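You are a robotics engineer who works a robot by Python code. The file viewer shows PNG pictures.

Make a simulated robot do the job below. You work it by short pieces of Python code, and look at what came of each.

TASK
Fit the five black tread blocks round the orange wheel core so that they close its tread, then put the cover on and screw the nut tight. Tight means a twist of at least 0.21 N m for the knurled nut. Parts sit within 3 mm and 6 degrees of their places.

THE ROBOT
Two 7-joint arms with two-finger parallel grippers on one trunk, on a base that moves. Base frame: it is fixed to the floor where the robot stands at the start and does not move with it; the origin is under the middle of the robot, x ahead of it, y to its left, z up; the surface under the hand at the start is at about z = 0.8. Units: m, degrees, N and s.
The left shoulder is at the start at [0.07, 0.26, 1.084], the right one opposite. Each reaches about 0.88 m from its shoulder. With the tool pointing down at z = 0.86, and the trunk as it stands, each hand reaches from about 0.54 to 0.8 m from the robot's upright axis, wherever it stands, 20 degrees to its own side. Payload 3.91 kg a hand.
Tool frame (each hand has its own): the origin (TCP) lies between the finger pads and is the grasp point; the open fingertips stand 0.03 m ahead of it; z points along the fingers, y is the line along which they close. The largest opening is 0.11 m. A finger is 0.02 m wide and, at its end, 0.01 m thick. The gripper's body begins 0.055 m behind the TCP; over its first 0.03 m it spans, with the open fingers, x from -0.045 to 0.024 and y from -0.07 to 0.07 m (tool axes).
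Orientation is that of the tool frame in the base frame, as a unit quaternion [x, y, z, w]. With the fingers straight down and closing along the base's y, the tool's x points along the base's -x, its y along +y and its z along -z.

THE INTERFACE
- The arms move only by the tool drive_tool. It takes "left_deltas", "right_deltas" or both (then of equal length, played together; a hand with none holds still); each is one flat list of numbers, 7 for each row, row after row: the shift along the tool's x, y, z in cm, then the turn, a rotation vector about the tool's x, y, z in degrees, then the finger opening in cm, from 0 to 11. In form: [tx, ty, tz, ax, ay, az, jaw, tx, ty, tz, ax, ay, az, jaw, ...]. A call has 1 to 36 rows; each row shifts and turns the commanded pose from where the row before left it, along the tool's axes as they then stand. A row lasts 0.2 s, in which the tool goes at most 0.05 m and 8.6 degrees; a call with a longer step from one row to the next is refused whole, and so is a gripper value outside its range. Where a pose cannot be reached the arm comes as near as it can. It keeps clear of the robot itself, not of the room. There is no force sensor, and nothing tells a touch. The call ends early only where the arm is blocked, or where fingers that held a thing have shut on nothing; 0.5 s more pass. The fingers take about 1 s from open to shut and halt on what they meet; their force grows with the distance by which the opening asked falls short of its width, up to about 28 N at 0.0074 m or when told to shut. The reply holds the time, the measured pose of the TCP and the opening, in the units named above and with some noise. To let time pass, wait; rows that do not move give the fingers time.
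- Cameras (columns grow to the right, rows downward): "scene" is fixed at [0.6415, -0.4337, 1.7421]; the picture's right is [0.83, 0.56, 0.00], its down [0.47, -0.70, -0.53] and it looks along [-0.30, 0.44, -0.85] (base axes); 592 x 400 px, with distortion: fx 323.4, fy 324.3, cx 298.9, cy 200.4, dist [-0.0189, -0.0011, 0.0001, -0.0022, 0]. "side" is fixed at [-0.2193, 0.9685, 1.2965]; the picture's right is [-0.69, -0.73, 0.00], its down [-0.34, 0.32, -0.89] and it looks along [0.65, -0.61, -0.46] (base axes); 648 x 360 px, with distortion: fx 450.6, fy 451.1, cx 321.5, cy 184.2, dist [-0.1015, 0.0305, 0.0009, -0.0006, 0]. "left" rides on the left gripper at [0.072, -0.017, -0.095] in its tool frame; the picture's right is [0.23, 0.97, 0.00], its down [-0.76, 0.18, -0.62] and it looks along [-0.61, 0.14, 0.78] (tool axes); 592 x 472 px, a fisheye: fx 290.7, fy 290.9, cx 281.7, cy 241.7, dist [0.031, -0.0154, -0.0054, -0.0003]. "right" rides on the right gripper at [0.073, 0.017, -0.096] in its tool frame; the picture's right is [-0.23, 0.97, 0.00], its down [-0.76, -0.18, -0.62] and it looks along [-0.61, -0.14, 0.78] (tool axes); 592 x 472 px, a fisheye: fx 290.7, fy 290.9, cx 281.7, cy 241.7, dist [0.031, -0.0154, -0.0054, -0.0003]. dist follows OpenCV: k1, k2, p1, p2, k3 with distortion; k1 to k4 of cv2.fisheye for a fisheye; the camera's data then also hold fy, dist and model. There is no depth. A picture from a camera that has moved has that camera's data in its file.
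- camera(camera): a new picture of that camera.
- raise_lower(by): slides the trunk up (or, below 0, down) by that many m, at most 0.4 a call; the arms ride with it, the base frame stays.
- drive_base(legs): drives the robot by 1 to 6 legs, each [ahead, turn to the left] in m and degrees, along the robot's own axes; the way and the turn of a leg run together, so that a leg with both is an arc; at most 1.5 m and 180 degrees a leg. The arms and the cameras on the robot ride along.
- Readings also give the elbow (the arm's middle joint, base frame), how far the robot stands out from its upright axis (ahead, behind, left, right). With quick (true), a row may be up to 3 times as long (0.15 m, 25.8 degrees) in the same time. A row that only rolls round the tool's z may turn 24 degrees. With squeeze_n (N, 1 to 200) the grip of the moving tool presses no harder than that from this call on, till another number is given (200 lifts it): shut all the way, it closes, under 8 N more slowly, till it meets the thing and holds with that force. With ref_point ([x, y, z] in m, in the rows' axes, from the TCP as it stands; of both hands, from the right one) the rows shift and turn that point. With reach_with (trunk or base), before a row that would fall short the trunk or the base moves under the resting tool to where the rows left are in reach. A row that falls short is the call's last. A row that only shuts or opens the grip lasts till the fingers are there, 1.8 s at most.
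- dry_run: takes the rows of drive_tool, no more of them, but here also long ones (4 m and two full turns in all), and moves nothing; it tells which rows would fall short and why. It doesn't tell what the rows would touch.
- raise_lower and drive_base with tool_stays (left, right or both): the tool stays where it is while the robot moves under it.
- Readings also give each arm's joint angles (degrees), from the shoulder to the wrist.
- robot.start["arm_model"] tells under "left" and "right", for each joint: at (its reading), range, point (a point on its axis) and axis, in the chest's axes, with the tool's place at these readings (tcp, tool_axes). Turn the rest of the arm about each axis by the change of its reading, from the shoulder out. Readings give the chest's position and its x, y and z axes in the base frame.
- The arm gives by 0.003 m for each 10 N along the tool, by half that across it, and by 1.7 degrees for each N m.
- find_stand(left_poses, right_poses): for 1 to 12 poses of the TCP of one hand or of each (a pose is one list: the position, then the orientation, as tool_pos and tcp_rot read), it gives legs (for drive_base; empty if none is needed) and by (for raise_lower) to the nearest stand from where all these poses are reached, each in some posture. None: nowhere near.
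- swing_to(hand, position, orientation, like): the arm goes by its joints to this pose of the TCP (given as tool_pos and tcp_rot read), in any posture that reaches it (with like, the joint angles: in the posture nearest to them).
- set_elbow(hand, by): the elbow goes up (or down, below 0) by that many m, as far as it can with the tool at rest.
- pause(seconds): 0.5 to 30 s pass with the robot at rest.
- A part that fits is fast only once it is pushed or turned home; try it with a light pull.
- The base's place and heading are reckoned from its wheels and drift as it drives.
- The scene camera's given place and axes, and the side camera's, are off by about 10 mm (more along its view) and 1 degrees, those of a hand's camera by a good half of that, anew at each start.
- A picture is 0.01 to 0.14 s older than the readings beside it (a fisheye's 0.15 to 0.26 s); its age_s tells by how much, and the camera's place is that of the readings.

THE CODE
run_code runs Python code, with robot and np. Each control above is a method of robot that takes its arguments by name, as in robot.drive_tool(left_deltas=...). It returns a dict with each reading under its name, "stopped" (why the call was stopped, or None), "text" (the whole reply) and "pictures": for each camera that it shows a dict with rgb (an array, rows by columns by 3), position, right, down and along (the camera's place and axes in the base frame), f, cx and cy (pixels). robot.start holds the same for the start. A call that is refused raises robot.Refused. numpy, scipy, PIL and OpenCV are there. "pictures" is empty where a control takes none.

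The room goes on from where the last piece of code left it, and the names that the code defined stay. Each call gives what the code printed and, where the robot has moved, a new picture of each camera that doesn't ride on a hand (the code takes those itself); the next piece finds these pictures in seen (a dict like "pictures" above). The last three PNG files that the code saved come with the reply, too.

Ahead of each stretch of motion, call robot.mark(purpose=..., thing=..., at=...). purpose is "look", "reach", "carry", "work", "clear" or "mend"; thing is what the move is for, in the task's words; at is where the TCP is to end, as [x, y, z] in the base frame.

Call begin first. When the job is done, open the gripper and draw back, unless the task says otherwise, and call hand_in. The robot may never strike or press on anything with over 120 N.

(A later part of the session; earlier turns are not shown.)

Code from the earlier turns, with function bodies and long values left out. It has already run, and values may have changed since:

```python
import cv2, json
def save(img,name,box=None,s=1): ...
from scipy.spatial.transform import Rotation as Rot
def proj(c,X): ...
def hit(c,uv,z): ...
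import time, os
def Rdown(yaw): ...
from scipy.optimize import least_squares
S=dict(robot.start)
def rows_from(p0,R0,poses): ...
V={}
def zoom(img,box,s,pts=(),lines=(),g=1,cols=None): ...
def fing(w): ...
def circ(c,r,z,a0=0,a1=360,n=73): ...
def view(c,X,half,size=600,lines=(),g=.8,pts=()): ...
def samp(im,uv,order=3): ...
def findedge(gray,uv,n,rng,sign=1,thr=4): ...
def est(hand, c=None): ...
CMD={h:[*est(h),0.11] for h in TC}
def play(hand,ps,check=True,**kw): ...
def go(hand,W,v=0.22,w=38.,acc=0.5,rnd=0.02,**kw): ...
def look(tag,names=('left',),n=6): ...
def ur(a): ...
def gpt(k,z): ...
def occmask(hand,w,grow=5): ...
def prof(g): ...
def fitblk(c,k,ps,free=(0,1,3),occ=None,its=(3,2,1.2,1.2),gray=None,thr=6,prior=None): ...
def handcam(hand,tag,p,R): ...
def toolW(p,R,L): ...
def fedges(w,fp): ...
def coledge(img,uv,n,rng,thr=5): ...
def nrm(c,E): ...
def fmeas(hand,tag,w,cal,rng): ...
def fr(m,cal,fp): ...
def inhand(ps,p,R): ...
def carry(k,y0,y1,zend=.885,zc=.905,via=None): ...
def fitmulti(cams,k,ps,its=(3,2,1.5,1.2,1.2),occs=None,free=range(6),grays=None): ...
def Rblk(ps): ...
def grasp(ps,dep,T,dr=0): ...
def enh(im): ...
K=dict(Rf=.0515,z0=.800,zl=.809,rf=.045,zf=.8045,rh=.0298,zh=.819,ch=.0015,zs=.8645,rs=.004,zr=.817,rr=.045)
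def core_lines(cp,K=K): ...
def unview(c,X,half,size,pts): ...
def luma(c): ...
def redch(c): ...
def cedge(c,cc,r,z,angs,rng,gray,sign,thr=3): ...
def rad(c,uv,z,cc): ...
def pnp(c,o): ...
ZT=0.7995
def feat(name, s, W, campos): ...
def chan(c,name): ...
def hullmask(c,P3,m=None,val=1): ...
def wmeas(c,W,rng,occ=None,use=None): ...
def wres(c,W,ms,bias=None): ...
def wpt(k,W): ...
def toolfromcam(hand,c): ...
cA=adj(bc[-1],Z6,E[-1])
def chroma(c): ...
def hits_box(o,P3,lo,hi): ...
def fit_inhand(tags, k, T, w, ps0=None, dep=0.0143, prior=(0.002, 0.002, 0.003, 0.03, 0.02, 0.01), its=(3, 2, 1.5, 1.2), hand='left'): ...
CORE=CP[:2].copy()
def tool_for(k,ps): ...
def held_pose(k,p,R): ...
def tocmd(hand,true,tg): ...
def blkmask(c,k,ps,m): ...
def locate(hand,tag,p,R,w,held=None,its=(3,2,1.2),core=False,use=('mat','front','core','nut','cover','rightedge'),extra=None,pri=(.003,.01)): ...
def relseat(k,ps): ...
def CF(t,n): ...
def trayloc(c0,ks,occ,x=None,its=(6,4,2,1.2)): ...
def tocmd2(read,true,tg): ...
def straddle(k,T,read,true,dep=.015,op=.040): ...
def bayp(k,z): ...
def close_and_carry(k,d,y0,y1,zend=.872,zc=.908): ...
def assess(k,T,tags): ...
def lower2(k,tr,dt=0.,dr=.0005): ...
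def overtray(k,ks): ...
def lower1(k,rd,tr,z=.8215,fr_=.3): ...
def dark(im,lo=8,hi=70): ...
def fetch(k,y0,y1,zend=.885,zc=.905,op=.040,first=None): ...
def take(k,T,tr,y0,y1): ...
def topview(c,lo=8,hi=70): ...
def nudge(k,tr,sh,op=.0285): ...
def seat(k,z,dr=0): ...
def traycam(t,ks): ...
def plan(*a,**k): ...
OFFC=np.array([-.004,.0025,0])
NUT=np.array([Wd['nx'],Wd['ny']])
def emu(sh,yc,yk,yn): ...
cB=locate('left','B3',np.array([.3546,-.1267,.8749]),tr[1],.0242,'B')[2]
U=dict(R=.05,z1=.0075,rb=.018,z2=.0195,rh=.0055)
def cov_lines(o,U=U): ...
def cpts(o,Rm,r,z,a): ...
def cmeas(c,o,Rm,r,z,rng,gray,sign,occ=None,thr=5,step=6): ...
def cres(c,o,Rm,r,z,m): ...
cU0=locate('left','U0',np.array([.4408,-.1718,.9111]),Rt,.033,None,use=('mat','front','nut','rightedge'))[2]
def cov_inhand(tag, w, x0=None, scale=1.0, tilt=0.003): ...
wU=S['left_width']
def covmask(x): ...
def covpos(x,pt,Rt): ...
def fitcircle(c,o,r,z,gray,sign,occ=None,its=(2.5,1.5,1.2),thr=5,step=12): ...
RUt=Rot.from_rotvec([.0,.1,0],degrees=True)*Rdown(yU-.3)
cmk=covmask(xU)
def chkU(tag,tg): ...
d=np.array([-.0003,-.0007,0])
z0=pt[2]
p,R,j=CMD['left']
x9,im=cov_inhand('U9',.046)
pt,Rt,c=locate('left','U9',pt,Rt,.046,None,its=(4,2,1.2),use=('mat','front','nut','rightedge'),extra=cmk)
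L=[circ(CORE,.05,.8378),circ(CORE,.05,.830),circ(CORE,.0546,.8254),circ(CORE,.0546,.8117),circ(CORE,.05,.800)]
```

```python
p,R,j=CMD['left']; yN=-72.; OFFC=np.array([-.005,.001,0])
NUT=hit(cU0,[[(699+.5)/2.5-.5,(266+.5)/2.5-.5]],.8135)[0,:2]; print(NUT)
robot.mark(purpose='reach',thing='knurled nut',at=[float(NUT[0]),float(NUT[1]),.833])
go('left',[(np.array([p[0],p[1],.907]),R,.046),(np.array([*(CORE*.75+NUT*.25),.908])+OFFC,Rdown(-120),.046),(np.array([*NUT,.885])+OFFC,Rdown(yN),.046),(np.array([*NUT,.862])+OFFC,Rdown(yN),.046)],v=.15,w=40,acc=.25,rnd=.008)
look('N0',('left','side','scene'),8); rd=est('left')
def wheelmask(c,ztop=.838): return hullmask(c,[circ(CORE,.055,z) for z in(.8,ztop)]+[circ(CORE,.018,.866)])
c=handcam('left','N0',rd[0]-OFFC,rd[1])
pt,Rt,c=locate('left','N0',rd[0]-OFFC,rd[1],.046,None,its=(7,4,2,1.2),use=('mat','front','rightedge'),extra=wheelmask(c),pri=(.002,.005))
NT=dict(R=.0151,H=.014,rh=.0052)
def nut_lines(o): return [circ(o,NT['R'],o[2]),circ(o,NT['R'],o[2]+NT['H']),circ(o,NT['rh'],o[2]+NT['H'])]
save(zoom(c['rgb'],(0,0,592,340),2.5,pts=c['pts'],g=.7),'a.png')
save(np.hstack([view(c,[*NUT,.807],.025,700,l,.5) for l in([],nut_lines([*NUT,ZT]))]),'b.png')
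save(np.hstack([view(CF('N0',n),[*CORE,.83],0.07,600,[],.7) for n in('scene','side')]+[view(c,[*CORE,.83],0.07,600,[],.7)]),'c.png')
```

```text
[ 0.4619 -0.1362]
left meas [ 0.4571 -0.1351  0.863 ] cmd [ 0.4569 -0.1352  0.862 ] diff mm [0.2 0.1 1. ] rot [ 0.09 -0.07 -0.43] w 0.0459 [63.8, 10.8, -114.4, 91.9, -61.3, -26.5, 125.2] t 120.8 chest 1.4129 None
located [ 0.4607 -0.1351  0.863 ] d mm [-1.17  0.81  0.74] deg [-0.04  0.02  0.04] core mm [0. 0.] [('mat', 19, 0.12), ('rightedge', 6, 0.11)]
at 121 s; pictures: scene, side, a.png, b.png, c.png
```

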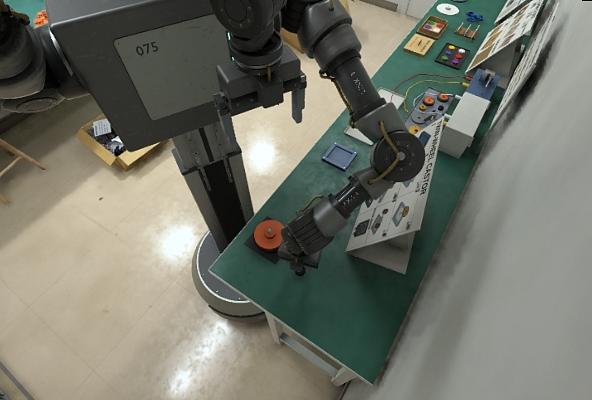

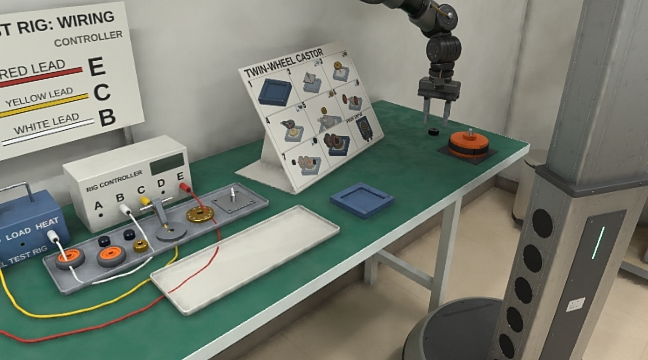

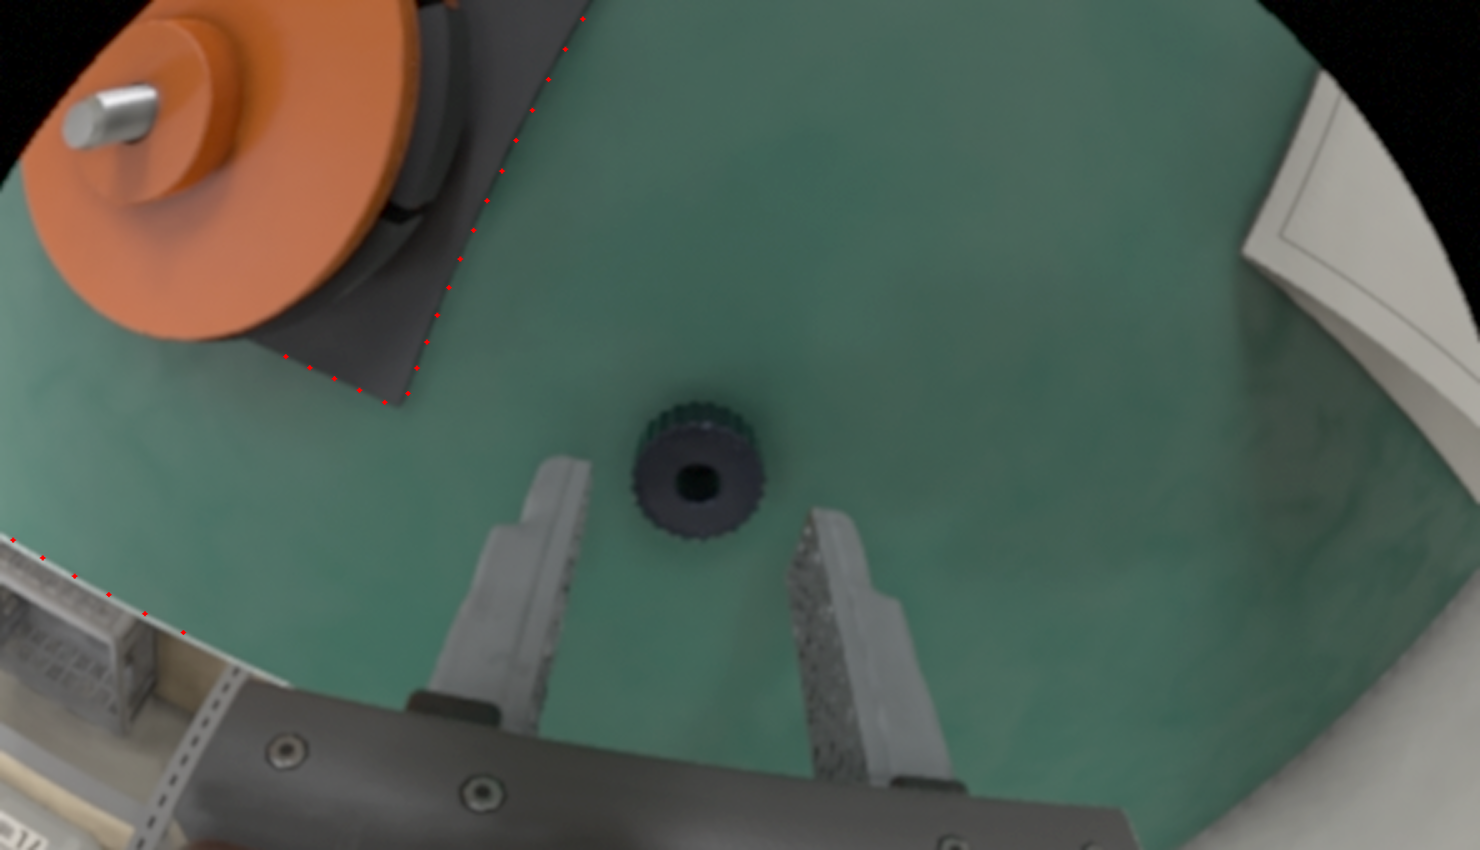

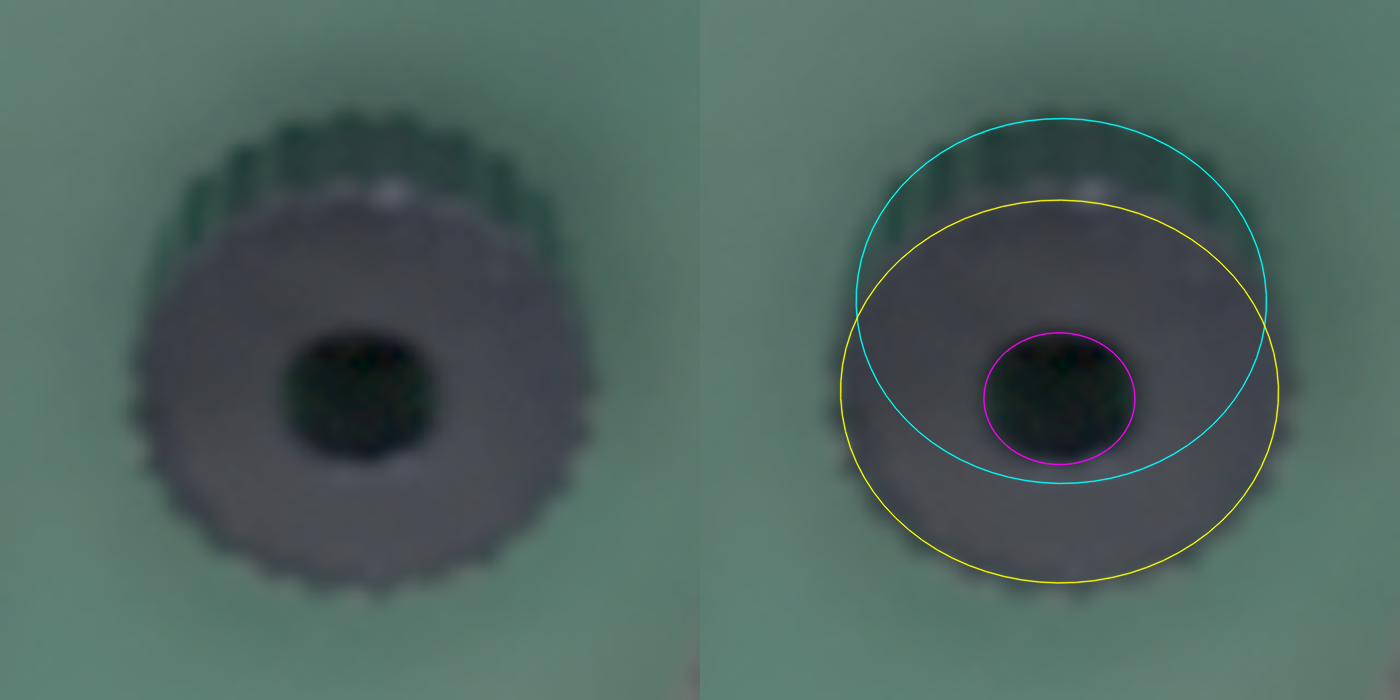

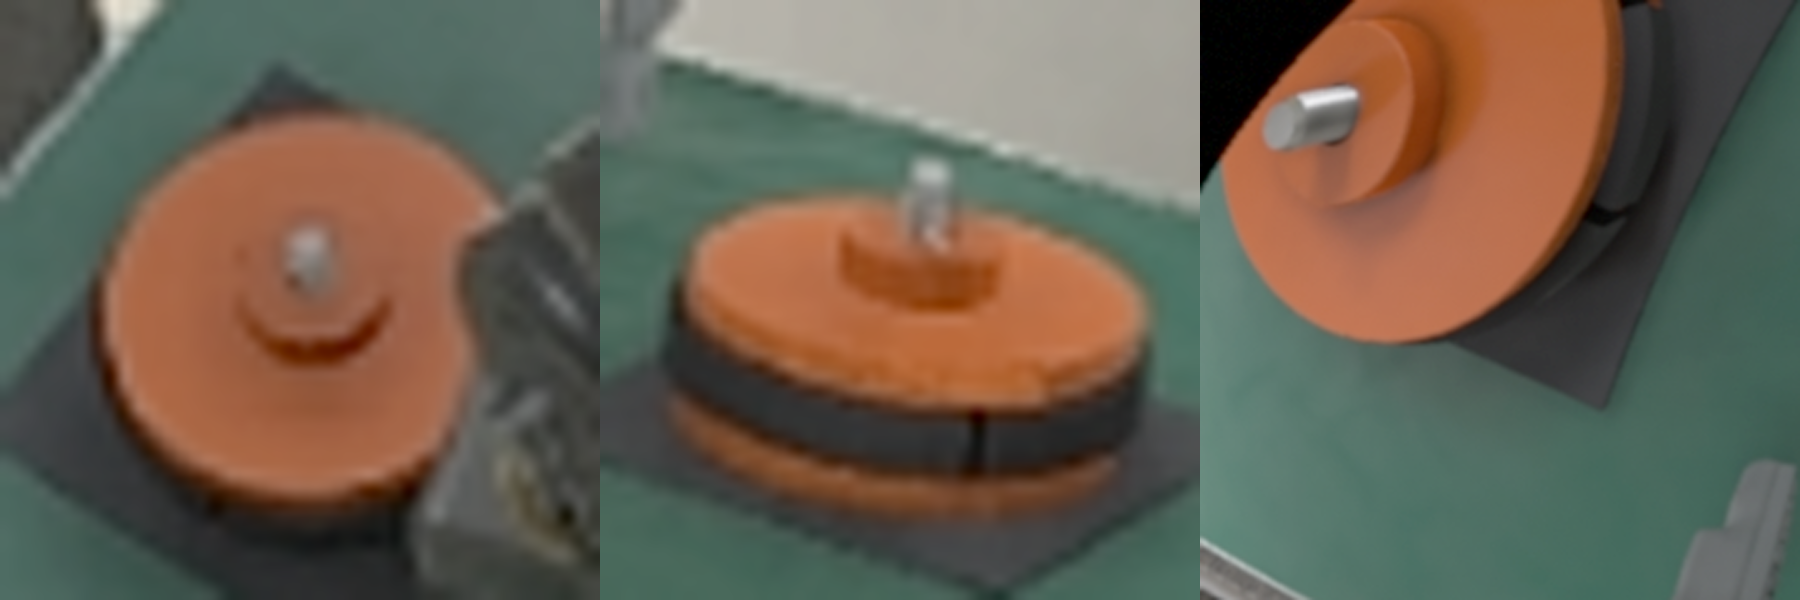

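```python
p,R,j=CMD['left']; tgp=np.array([.4619,-.1359,.8328]); d=tgp-pt
go('left',[(p+d*[1,1,.3],R,.042),(p+d,R,.042)],v=.06,acc=.12,rnd=.003)
look('N1',('left','side'),8); c=handcam('left','N1',tgp,Rt)
pt,Rt,c=locate('left','N1',tgp,Rt,.042,None,its=(4,2,1.2),use=('mat','front','rightedge'),extra=wheelmask(c),pri=(.001,.002))
def nut_inhand(tag,w,ztop):
    cc=handcam('left',tag,np.zeros(3),Rdown(0)); g=cc['rgb'].astype(np.float32)
    h=fitcircle(cc,[0,0],.005,ztop,g[...,2]+g[...,0],1,None,its=(4,2,1.5),thr=3); print('hole in tool frame (level) mm',h[0]*1e3,h[1:])
    return h[0],view(cc,[0,0,ztop-.005],.03,700,nut_lines([*h[0][:2],ztop-NT['H']])+toolW(np.zeros(3),Rdown(0),fing(w)),.5)
NT.update(H=.0133,R=.0155)
h,im=nut_inhand('N1',.042,ZT+NT['H']-pt[2])
save(np.hstack([im,view(CF('N1','side'),[*NUT,.81],0.04,700,[],.7)]),'a.png')
```

```text
left meas [ 0.4591 -0.1353  0.8333] cmd [ 0.4581 -0.136   0.8318] diff mm [1.  0.7 1.5] rot [0.23 0.12 0.07] w 0.0425 [60.7, 10.0, -115.2, 85.8, -57.5, -26.5, 120.3] t 122.5 chest 1.4129 None
located [ 0.4624 -0.1353  0.8331] d mm [0.49 0.6  0.28] deg [ 0.01 -0.    0.37] core mm [0. 0.] [('mat', 18, 0.09), ('rightedge', 3, 0.08)]
hole in tool frame (level) mm [1.3017 0.2513 5.4812] (30, np.float64(0.42))
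at 123 s; pictures: scene, side, a.png
```

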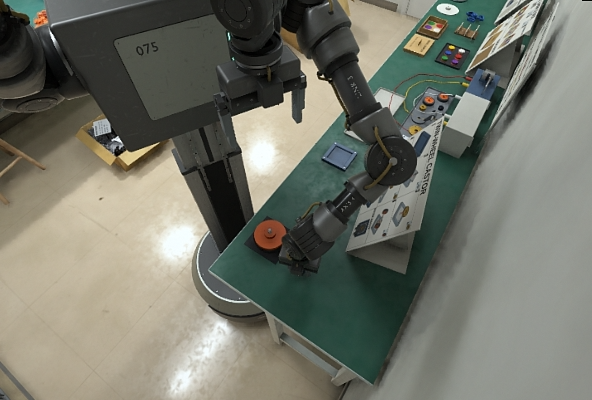

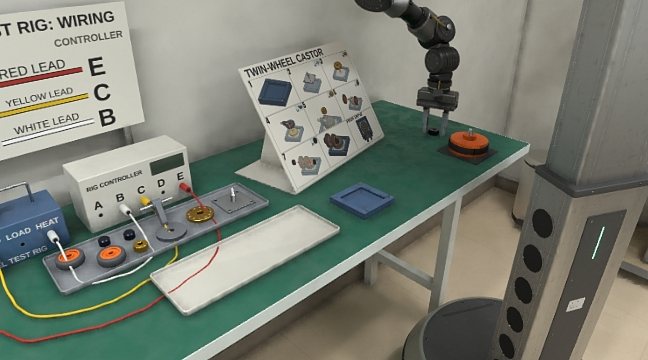

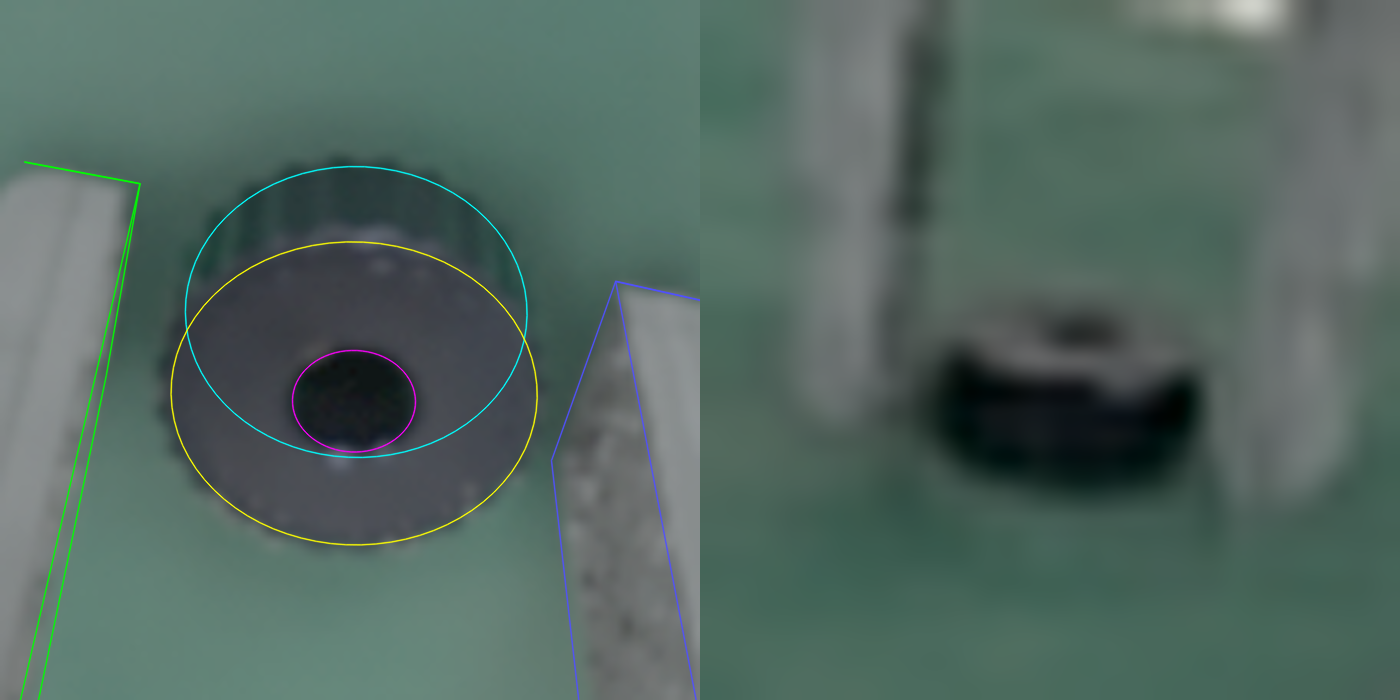

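```python
p,R,j=CMD['left']; p=p+.0008*ur(np.radians(yN))
play('left',[(p,R,.037),(p,R,0)],False); wN=S['left_width']; look('N2',('left',),8); ZN=-.0200
h,im2=nut_inhand('N2',wN,ZN)
robot.mark(purpose='carry',thing='knurled nut onto the stud',at=[float(CORE[0]),float(CORE[1]),.897])
go('left',[(p+[0,0,.03],R,0),(p+[-.04,.011,.072],R,0),(np.array([*CORE,.913])+OFFC+[.04,-.011,0],R,0),(np.array([*CORE,.910])+OFFC,R,0)],v=.13,acc=.2,rnd=.012)
look('N3',('left','side','scene'),8); rd=est('left')
h,im3=nut_inhand('N3',wN,ZN)
def locN(tag,p,R,w,its=(5,3,1.5,1.2)):
    c=handcam('left',tag,p,R); m=wheelmask(c); hullmask(c,[circ(p,.017,p[2]+z) for z in(-.034,-.019)],m)
    return locate('left',tag,p,R,w,None,its=its,use=('mat','front','rightedge'),extra=m,pri=(.002,.005))
pt,Rt,c=locN('N3',rd[0]-OFFC,rd[1],wN)
oc1=occmask('left',wN,7)|cv2.dilate(hullmask(c,[circ(pt,.017,pt[2]+z) for z in(-.034,-.019)]),np.ones((5,5),np.uint8))
print('cover disc',fitcircle(c,CORE,.05,.8372,redch(c),-1,oc1,step=5),'boss',fitcircle(c,CORE,.0178,.8497,redch(c),-1,oc1,step=5),(Rt*Rdown(yN).inv()).as_rotvec(degrees=True))
save(zoom(c['rgb'],(0,0,592,340),2.5,pts=c['pts'],g=.7),'a.png')
save(np.hstack([im2,im3]),'b.png')
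save(np.hstack([view(c,[*CORE,.855],0.03,600,[circ(CORE,.0178,.8497),circ(CORE,.005,.8497),circ(CORE,.005,.864)],.7)]+[view(CF('N3',n),[*CORE,.865],0.04,600,[],.7) for n in('scene','side')]),'c.png')
```

```text
left meas [ 0.4597 -0.1369  0.832 ] cmd [ 0.4583 -0.1368  0.8318] diff mm [ 1.4 -0.1  0.2] rot [0.23 0.12 0.07] w 0.0309 [60.8, 9.9, -115.2, 85.7, -57.5, -26.3, 120.3] t 123.5 chest 1.4129 None
hole in tool frame (level) mm [-0.0452  0.5982  5.5768] (30, np.float64(0.45))
left meas [ 0.3201 -0.0972  0.9103] cmd [ 0.3191 -0.0977  0.91  ] diff mm [1.  0.5 0.3] rot [0.23 0.12 0.07] w 0.0309 [64.8, -1.0, -122.4, 116.1, -72.5, -36.2, 164.5] t 126.2 chest 1.4126 None
hole in tool frame (level) mm [0.6297 0.2042 4.5356] (25, np.float64(0.58))
located [ 0.3227 -0.0983  0.9095] d mm [-2.46 -0.05 -1.04] deg [ 0.06 -0.38 -0.16] core mm [0. 0.] [('mat', 38, 0.28), ('front', 18, 0.12)]
cover disc (array([ 0.3232, -0.0978,  0.05  ]), 47, np.float64(0.49)) boss (array([ 0.3237, -0.0973,  0.0173]), 18, np.float64(0.38)) [ 0.3013 -0.252  -0.1227]
at 126 s; pictures: scene, side, a.png, b.png, c.png
```

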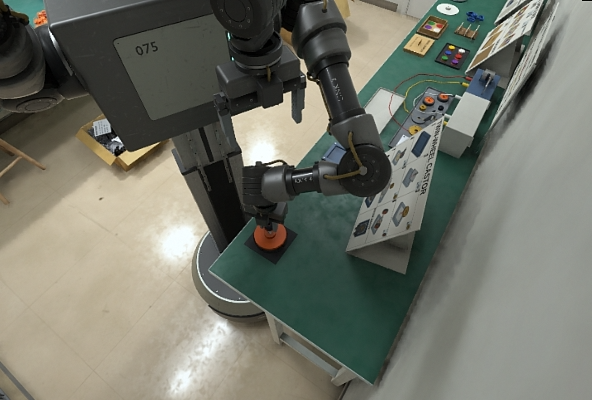

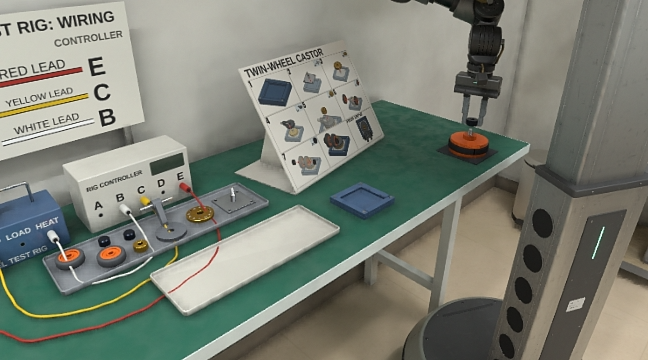

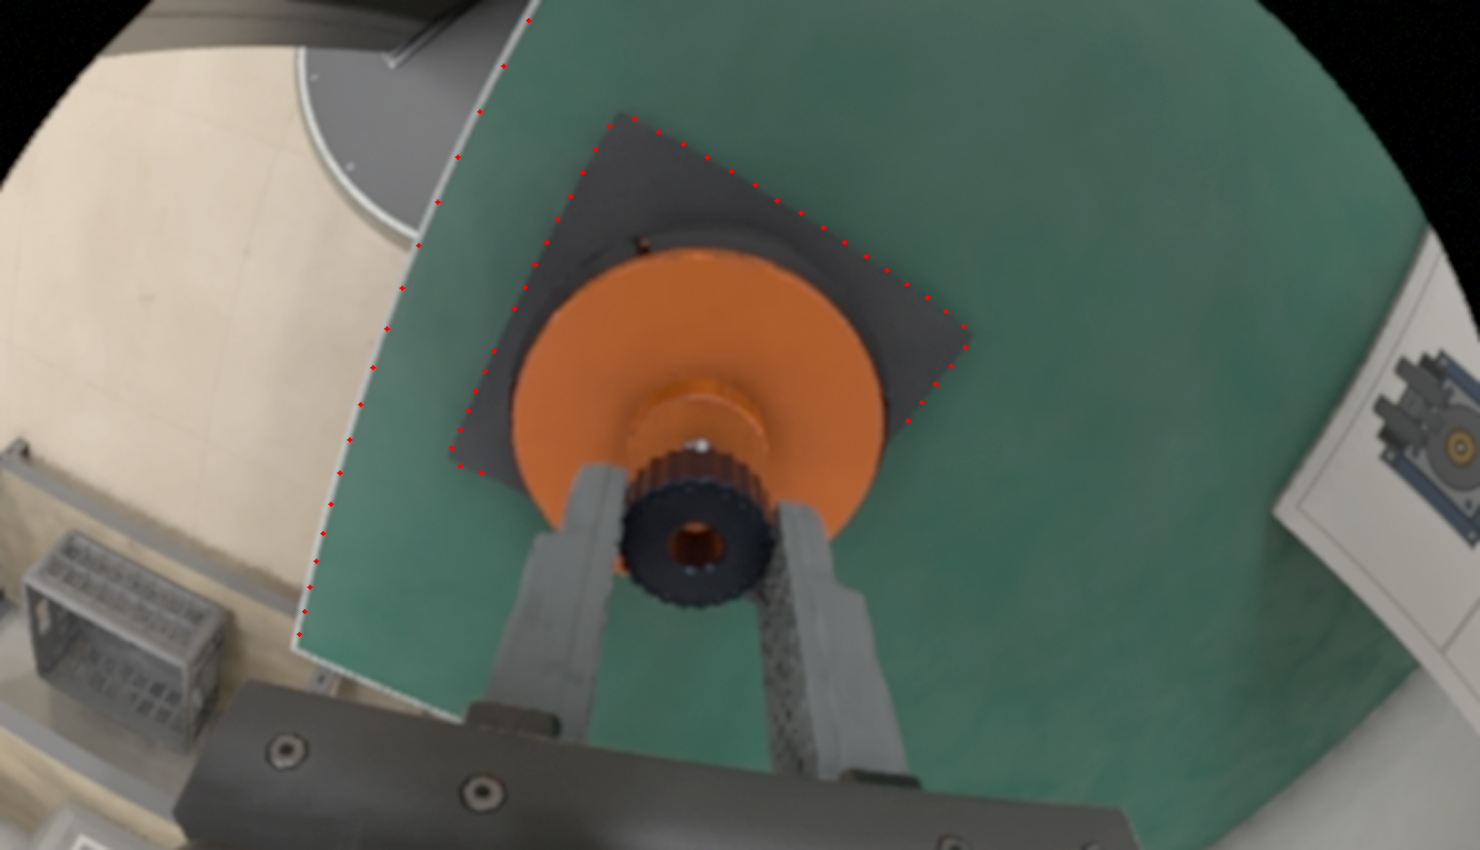

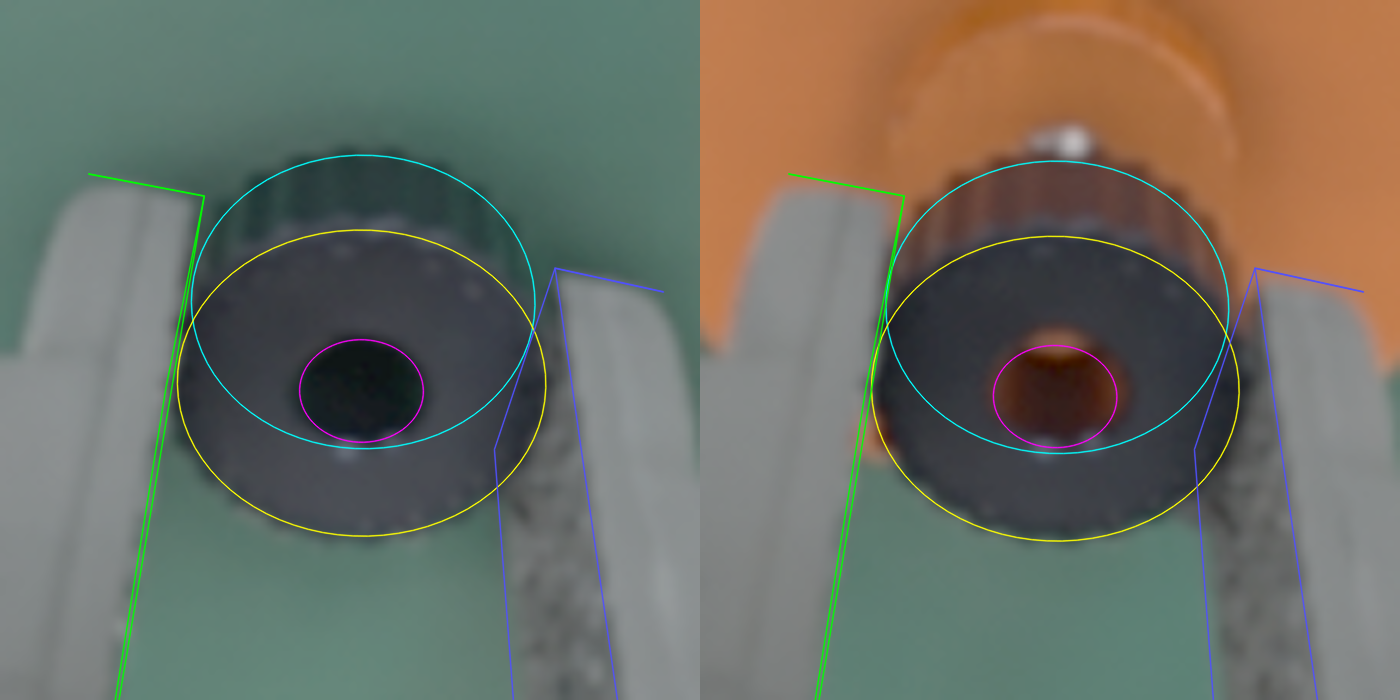

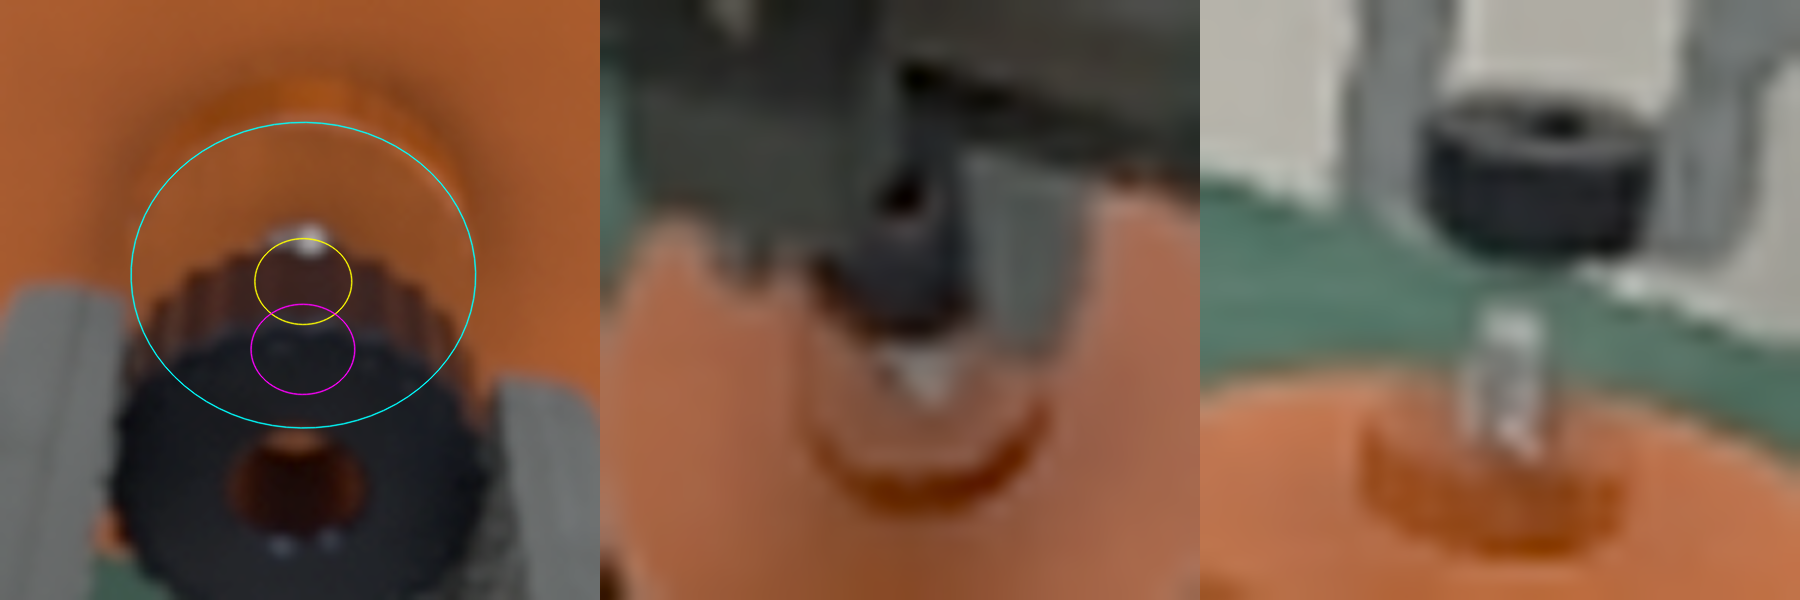

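```python
ims=[]
for t,w_,h in[('D3',.024,'D'),('D4',.024,'D'),('D6',.033,'D')]:
    s=V[t]['S']; cc=locate('left',t,np.array(s['left_tool_pos'])-OFFC,Rot.from_quat(s['left_tcp_rot']),w_,h,its=(7,4,2,1.2),use=('mat','front','rightedge'),pri=(.002,.005))[2]
    x,n,e=fitcircle(cc,CORE,.0043,K['zs'],cc['rgb'][...,2].astype(np.float32),-1); print('   ',t,(x[:2]-CORE)*1e3,x[2],n,e)
    ims.append(view(cc,[*CORE,.855],.014,400,[circ(CORE,.0042,K['zs']),circ(CORE,.005,.8635),circ(CORE,.005,.846)],1))
save(np.hstack(ims),'a.png')
HN=np.array([0.,.0005])
def nutpos(pt,Rt): return pt+(Rt*Rdown(0).inv()).apply([*HN,ZN-NT['H']])
o=nutpos(pt,Rt); print(o)
save(np.hstack([view(CF('N3',n),[*CORE,.865],0.035,800,nut_lines(o)+[circ(CORE,.005,.8497),circ(CORE,.005,.864),circ(CORE,.0178,.8497)],.7) for n in('scene','side')]),'c.png')
```

```text
located [ 0.3645 -0.0881  0.8688] d mm [-3.73  0.39 -1.16] deg [ 0.18  0.32 -0.01] core mm [0. 0.] [('mat', 37, 0.33), ('front', 15, 0.14)]
    D3 [ 0.7403 -0.04  ] 0.004158435052105757 20 0.31
located [ 0.3646 -0.0874  0.8588] d mm [-2.38 -2.23  1.15] deg [ 0.19  0.22 -0.57] core mm [0. 0.] [('mat', 36, 0.24), ('front', 14, 0.16)]
    D4 [ 0.4647 -0.238 ] 0.004055665443775803 21 0.17
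located [ 0.3649 -0.0861  0.8498] d mm [-1.41  0.06 -0.37] deg [ 0.2   0.38 -0.1 ] core mm [0. 0.] [('mat', 37, 0.3), ('front', 13, 0.22)]
    D6 [ 0.7688 -0.0032] 0.004104567303715732 20 0.13
[ 0.3233 -0.0979  0.8762]
at 126 s; pictures: a.png, c.png
```

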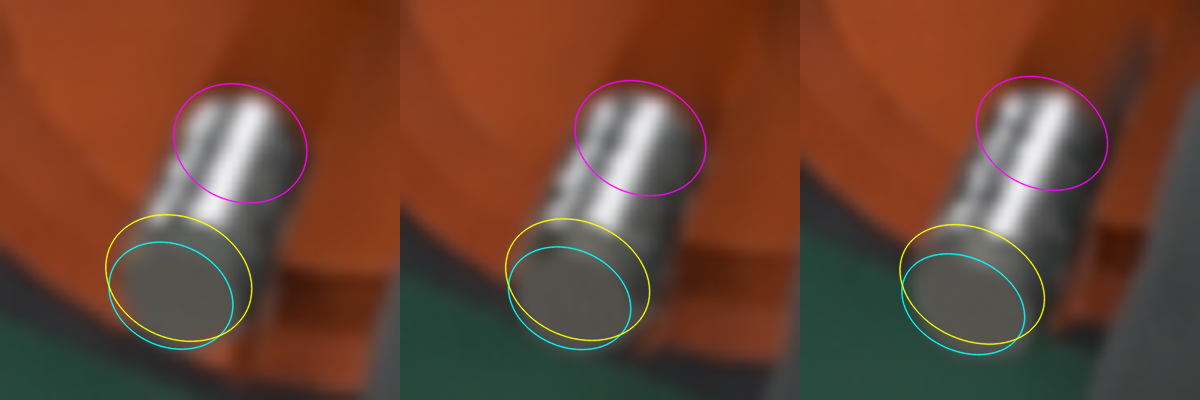

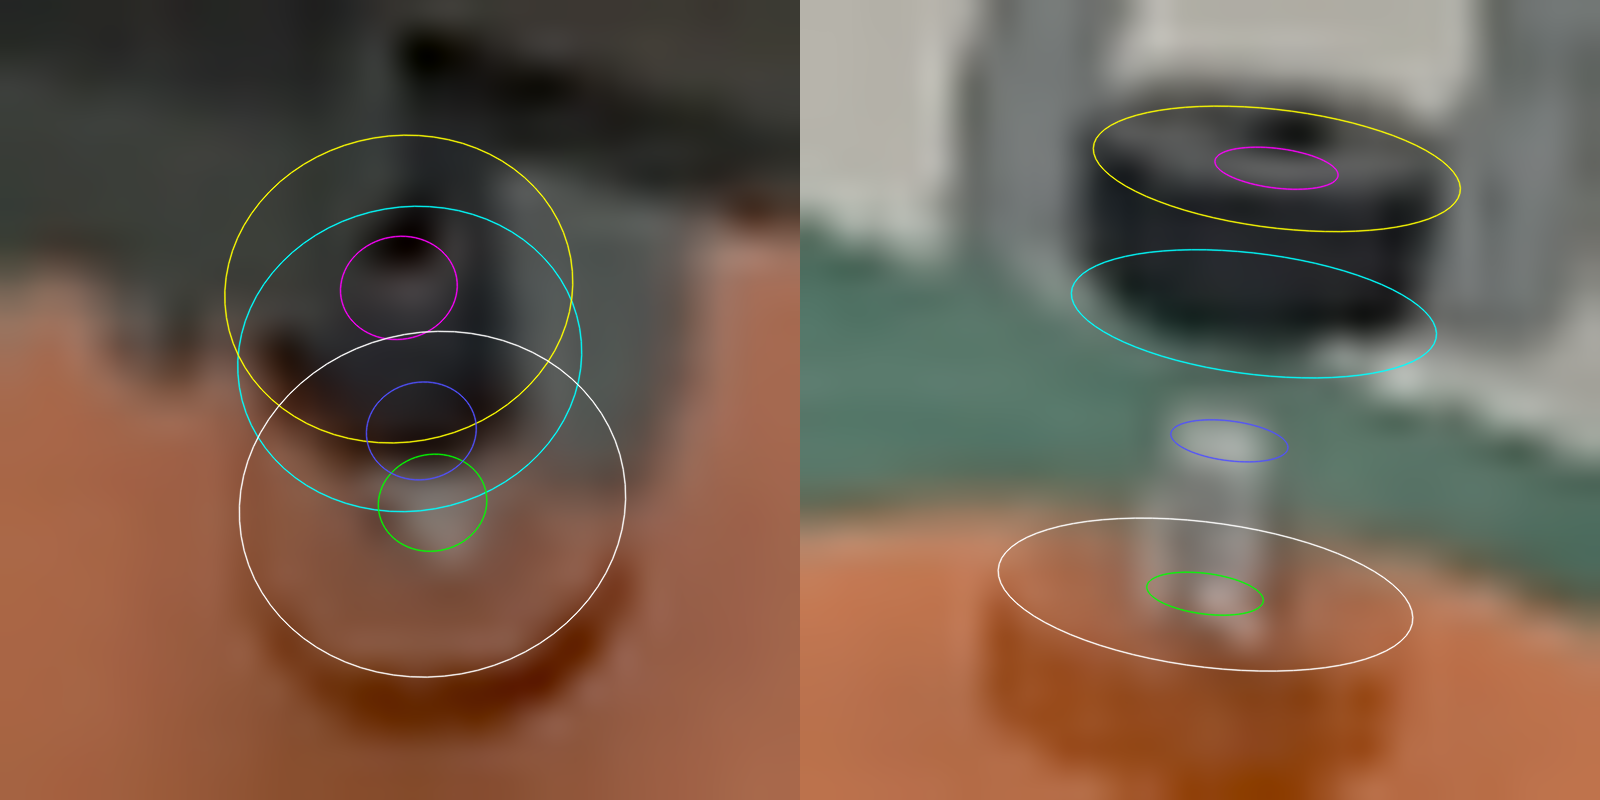

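```python
def nut_fit(c,o,occ,R0=.0157,H0=.014,fix=None):
    # silhouette: near half at the bottom, far half at the top
    x=np.r_[o,R0,H0]; g=c['rgb'][...,1].astype(np.float32); a=np.radians(np.arange(0,360,3))
    def P3(x,a):
        n=np.c_[np.cos(a),np.sin(a)]; near=((c['position'][:2]-x[:2]-n*x[3])*n).sum(1)>0
        return np.c_[x[:2]+n*x[3],x[2]+np.where(near,0,x[4])],np.c_[n,0*a]
    free=[i for i in range(5) if i not in fix]
    for rng in(3,2,1.5):
        P_,n3=P3(x,a); uv,n=nrm(c,np.stack([P_,P_+1e-4*np.cross([0,0,1],n3)],1)); n*=np.sign(((proj(c,P_+1e-4*n3)-uv)*n).sum(1))[:,None]
        e,ok,st=findedge(g,uv,n,rng,1,4)
        if occ is not None: ok&=samp(occ,uv,0)==0
        def f(y): q=x.copy();q[free]=y; return ((proj(c,P3(q,a[ok])[0])-e[ok])*n[ok]).sum(1)/.4
        s=least_squares(f,x[free],loss='soft_l1',x_scale='jac'); x[free]=s.x
    return x,int(ok.sum()),round(np.sqrt(np.mean(s.fun**2))*.4,2)
cU4=locate('left','U7',np.array([.3243,-.0983,.8818]),RUt,wU,None,its=(4,2,1.2),use=('mat','front','rightedge'),extra=cmk)[2]
for nm,cc in[('U0',cU0),('U7',cU4),('B3',cB),('A3',cA),('side',CF('B0','side'))]: print(nm,nut_fit(cc,[*NUT,ZT],None,fix=[2] if nm!='U0' else [2,4]))
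for t,w_ in[('N0',.046),('N1',.0425),('N2',wN),('N3',wN)]:
    cc=handcam('left',t,np.zeros(3),Rdown(0)); print(t,nut_fit(cc,[0,0,-.0635 if t=='N0' else -.033],occmask('left',w_,3),R0=.0158,H0=.0135,fix=[3,4]))
save(np.hstack([view(CF('N3','side'),[*CORE,.875],0.04,800,l,.7) for l in([],toolW(pt,Rt,fing(wN))+[circ(CORE,.0042,.8655)])]),'c.png')
```

```text
located [ 0.3242 -0.0983  0.8819] d mm [-0.09 -0.05  0.05] deg [ 0.25 -0.13  0.08] core mm [0. 0.] [('mat', 38, 0.35), ('front', 14, 0.37), ('rightedge', 15, 0.13)]
U0 (array([ 0.4614, -0.1372,  0.7995,  0.0157,  0.014 ]), 112, np.float64(0.52))
U7 (array([ 0.4629, -0.1374,  0.7995,  0.0162,  0.0125]), 120, np.float64(0.24))
B3 (array([ 0.4624, -0.1373,  0.7995,  0.0162,  0.0123]), 120, np.float64(0.3))
A3 (array([ 0.463 , -0.1378,  0.7995,  0.0159,  0.0129]), 120, np.float64(0.18))
side (array([ 0.462 , -0.1376,  0.7995,  0.0156,  0.0045]), 120, np.float64(0.39))
N0 (array([ 0.0011,  0.0008, -0.062 ,  0.0158,  0.0135]), 119, np.float64(0.42))
N1 (array([-0.0002, -0.0004, -0.0316,  0.0158,  0.0135]), 100, np.float64(0.51))
N2 (array([-0.0011,  0.    , -0.0316,  0.0158,  0.0135]), 80, np.float64(0.41))
N3 (array([-0.0009,  0.0001, -0.032 ,  0.0158,  0.0135]), 85, np.float64(0.44))
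at 126 s; pictures: c.png
```

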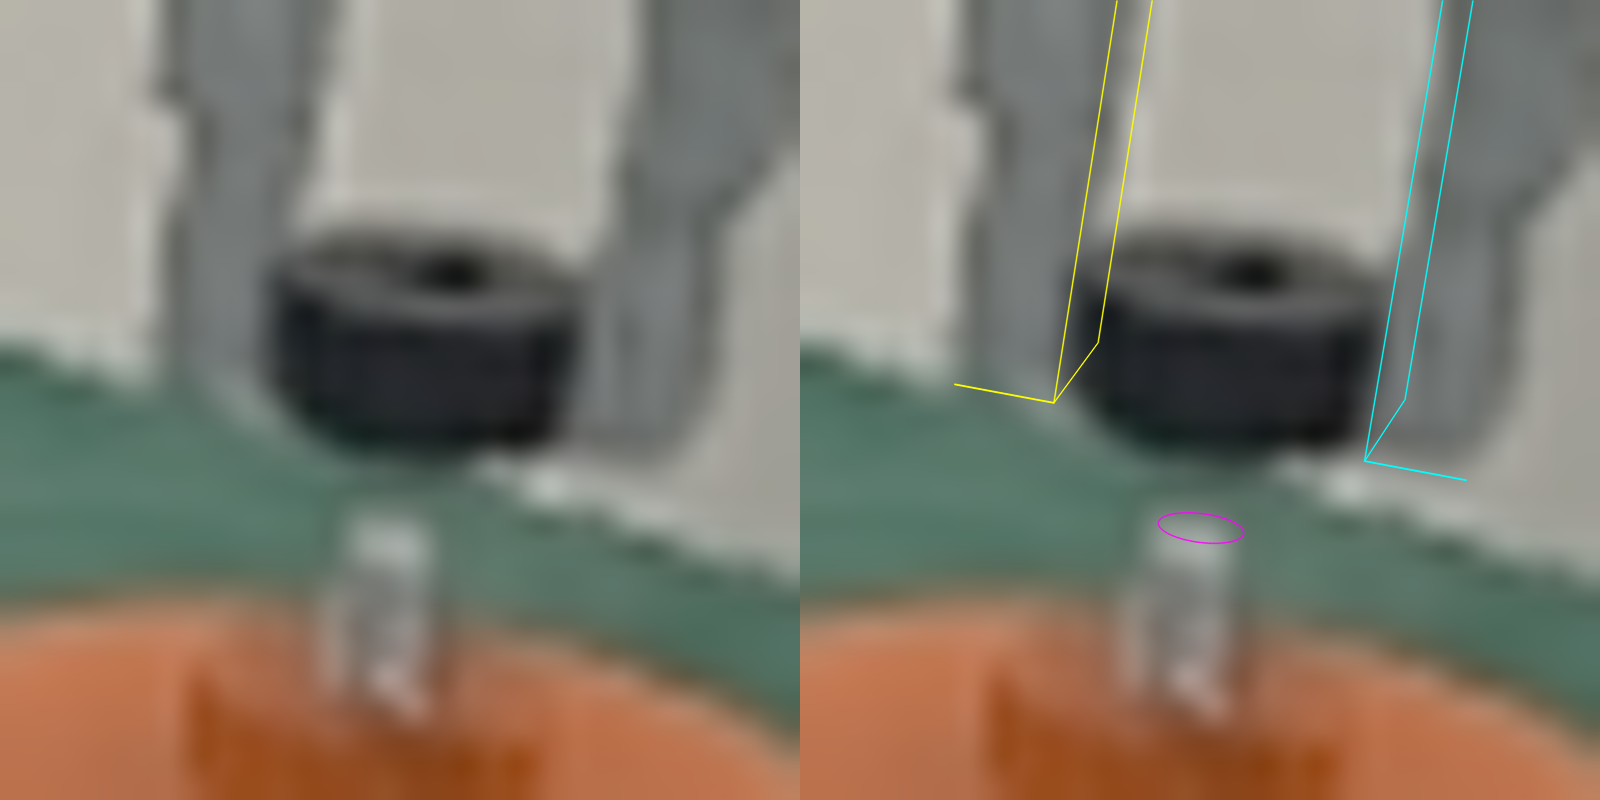

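```python
import inspect
v=look('n0',('left','side','scene'),8)
print(pt, Rt.as_quat())
pt,Rt,cam=locN('n0',pt,Rt,wN)
print(pt, np.degrees((Rt*Rdown(yN).inv()).as_rotvec()))
X=np.array([*CORE[:2],0.875])
a=view(cam,X,.06,600,[circ([*CORE[:2],0],.005,.865),circ([*CORE[:2],0],.0178,.849)])
b=view(CF('n0','side'),X,.08,600)
c_=view(CF('n0','scene'),X,.08,600)
save(np.hstack([a,b,c_]),'n0.png')
save(cv2.resize(V['n0']['left']['rgb'],None,fx=2,fy=2,interpolation=cv2.INTER_CUBIC),'n0full.png')
```

```text
[ 0.3227 -0.0983  0.9095] [0.5886 0.8084 0.0034 0.0002]
located [ 0.3222 -0.0979  0.9098] d mm [-0.57  0.36  0.31] deg [-0.21 -0.28  0.07] core mm [0. 0.] [('mat', 38, 0.3), ('front', 18, 0.12)]
[ 0.3222 -0.0979  0.9098] [ 0.0893 -0.5307 -0.0551]
at 126 s; pictures: n0.png, n0full.png
```

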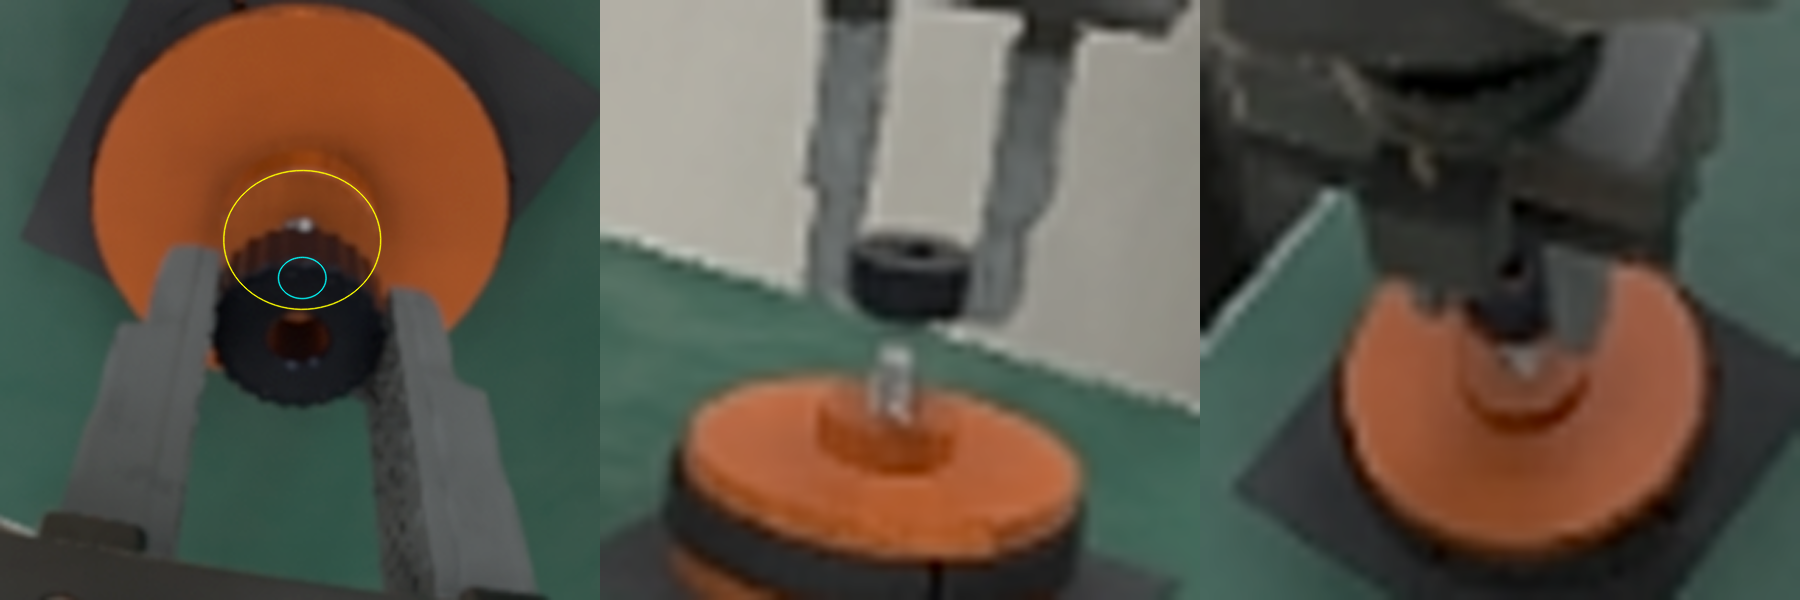

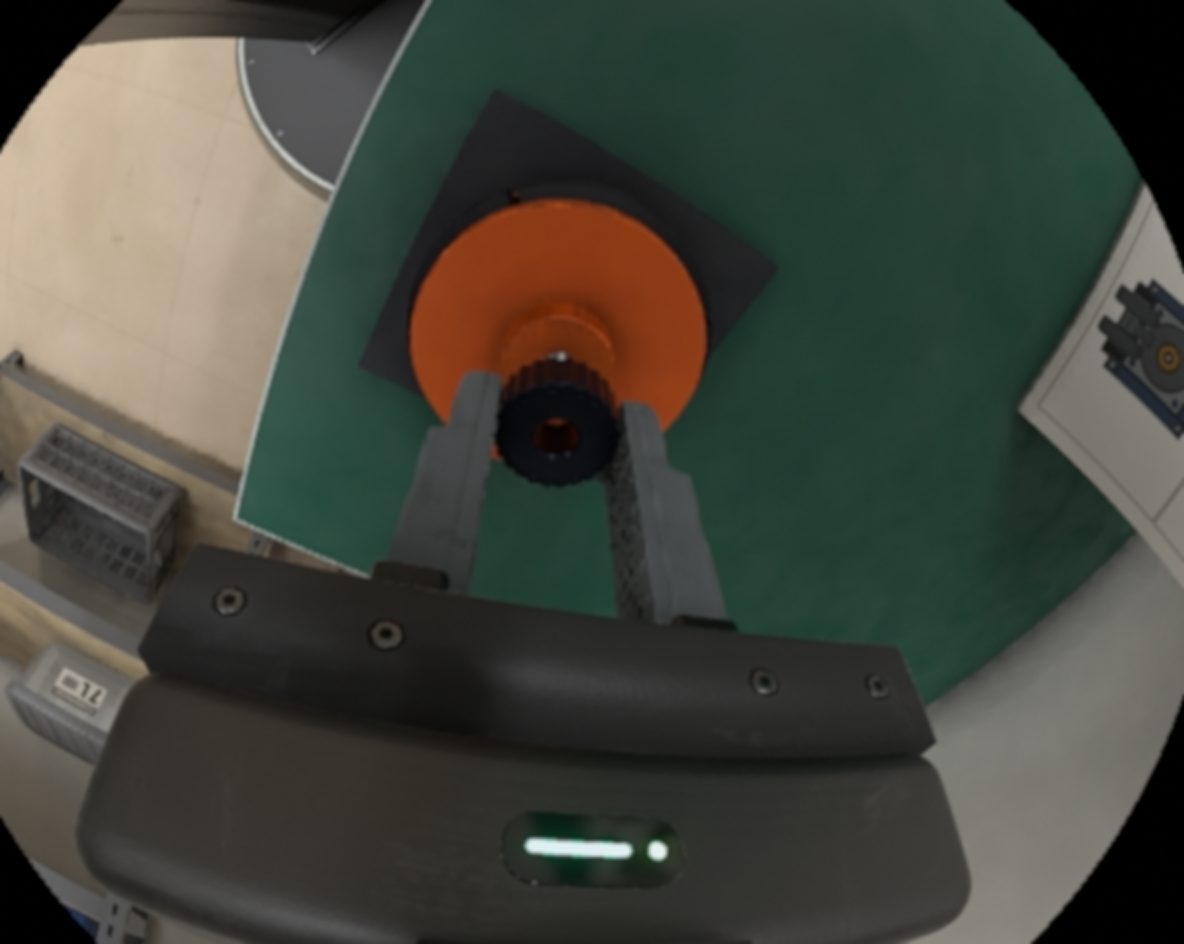

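```python
v=look('n0',('left','side','scene'),16)
from scipy.ndimage import map_coordinates
def rect(c,X0,zs,us):
    d=np.array(X0[:2])-c['position'][:2]; d/=np.linalg.norm(d); r=np.array([d[1],-d[0]])
    P=np.array([[X0[0]+u*r[0],X0[1]+u*r[1],z] for z in zs for u in us]); uv=proj(c,P)
    im=np.stack([map_coordinates(c['rgb'][...,k].astype(float),[uv[:,1],uv[:,0]],order=3) for k in range(3)],-1)
    return im.reshape(len(zs),len(us),3),r
us=np.arange(-.04,.04001,.0001); zs=np.arange(.91,.83,-.0001)
ims=[]
for nm in('side','scene'):
    im,r=rect(CF('n0',nm),CORE,zs,us); print(nm,r)
    im8=(255*(np.clip(im,0,255)/255)**.7).astype(np.uint8).copy()
    for u in(0,-.0158,.0158): cv2.line(im8,(int(400+u*1e4),0),(int(400+u*1e4),799),(0,255,255),1)
    for z in np.arange(.84,.911,.01): cv2.line(im8,(0,int((.91-z)*1e4)),(30,int((.91-z)*1e4)),(255,255,0),1)
    ims.append(im8)
save(np.hstack(ims),'r.png')
```

```text
Traceback (most recent call last):
  File "code84", line 1, in <module>
    v=look('n0',('left','side','scene'),16)
  File "code21", line 35, in look
    v=snap(tag,names,n); v['CMD']={h:list(CMD[h]) for h in CMD}; return v
  File "code11", line 11, in snap
    V[tag]={k:cam(k,n) for k in names}; V[tag]['S']=dict(S); return V[tag]
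              ~~~^^^^^
TypeError: 'dict' object is not callable
at 126 s; pictures: none, as the robot has not moved
```

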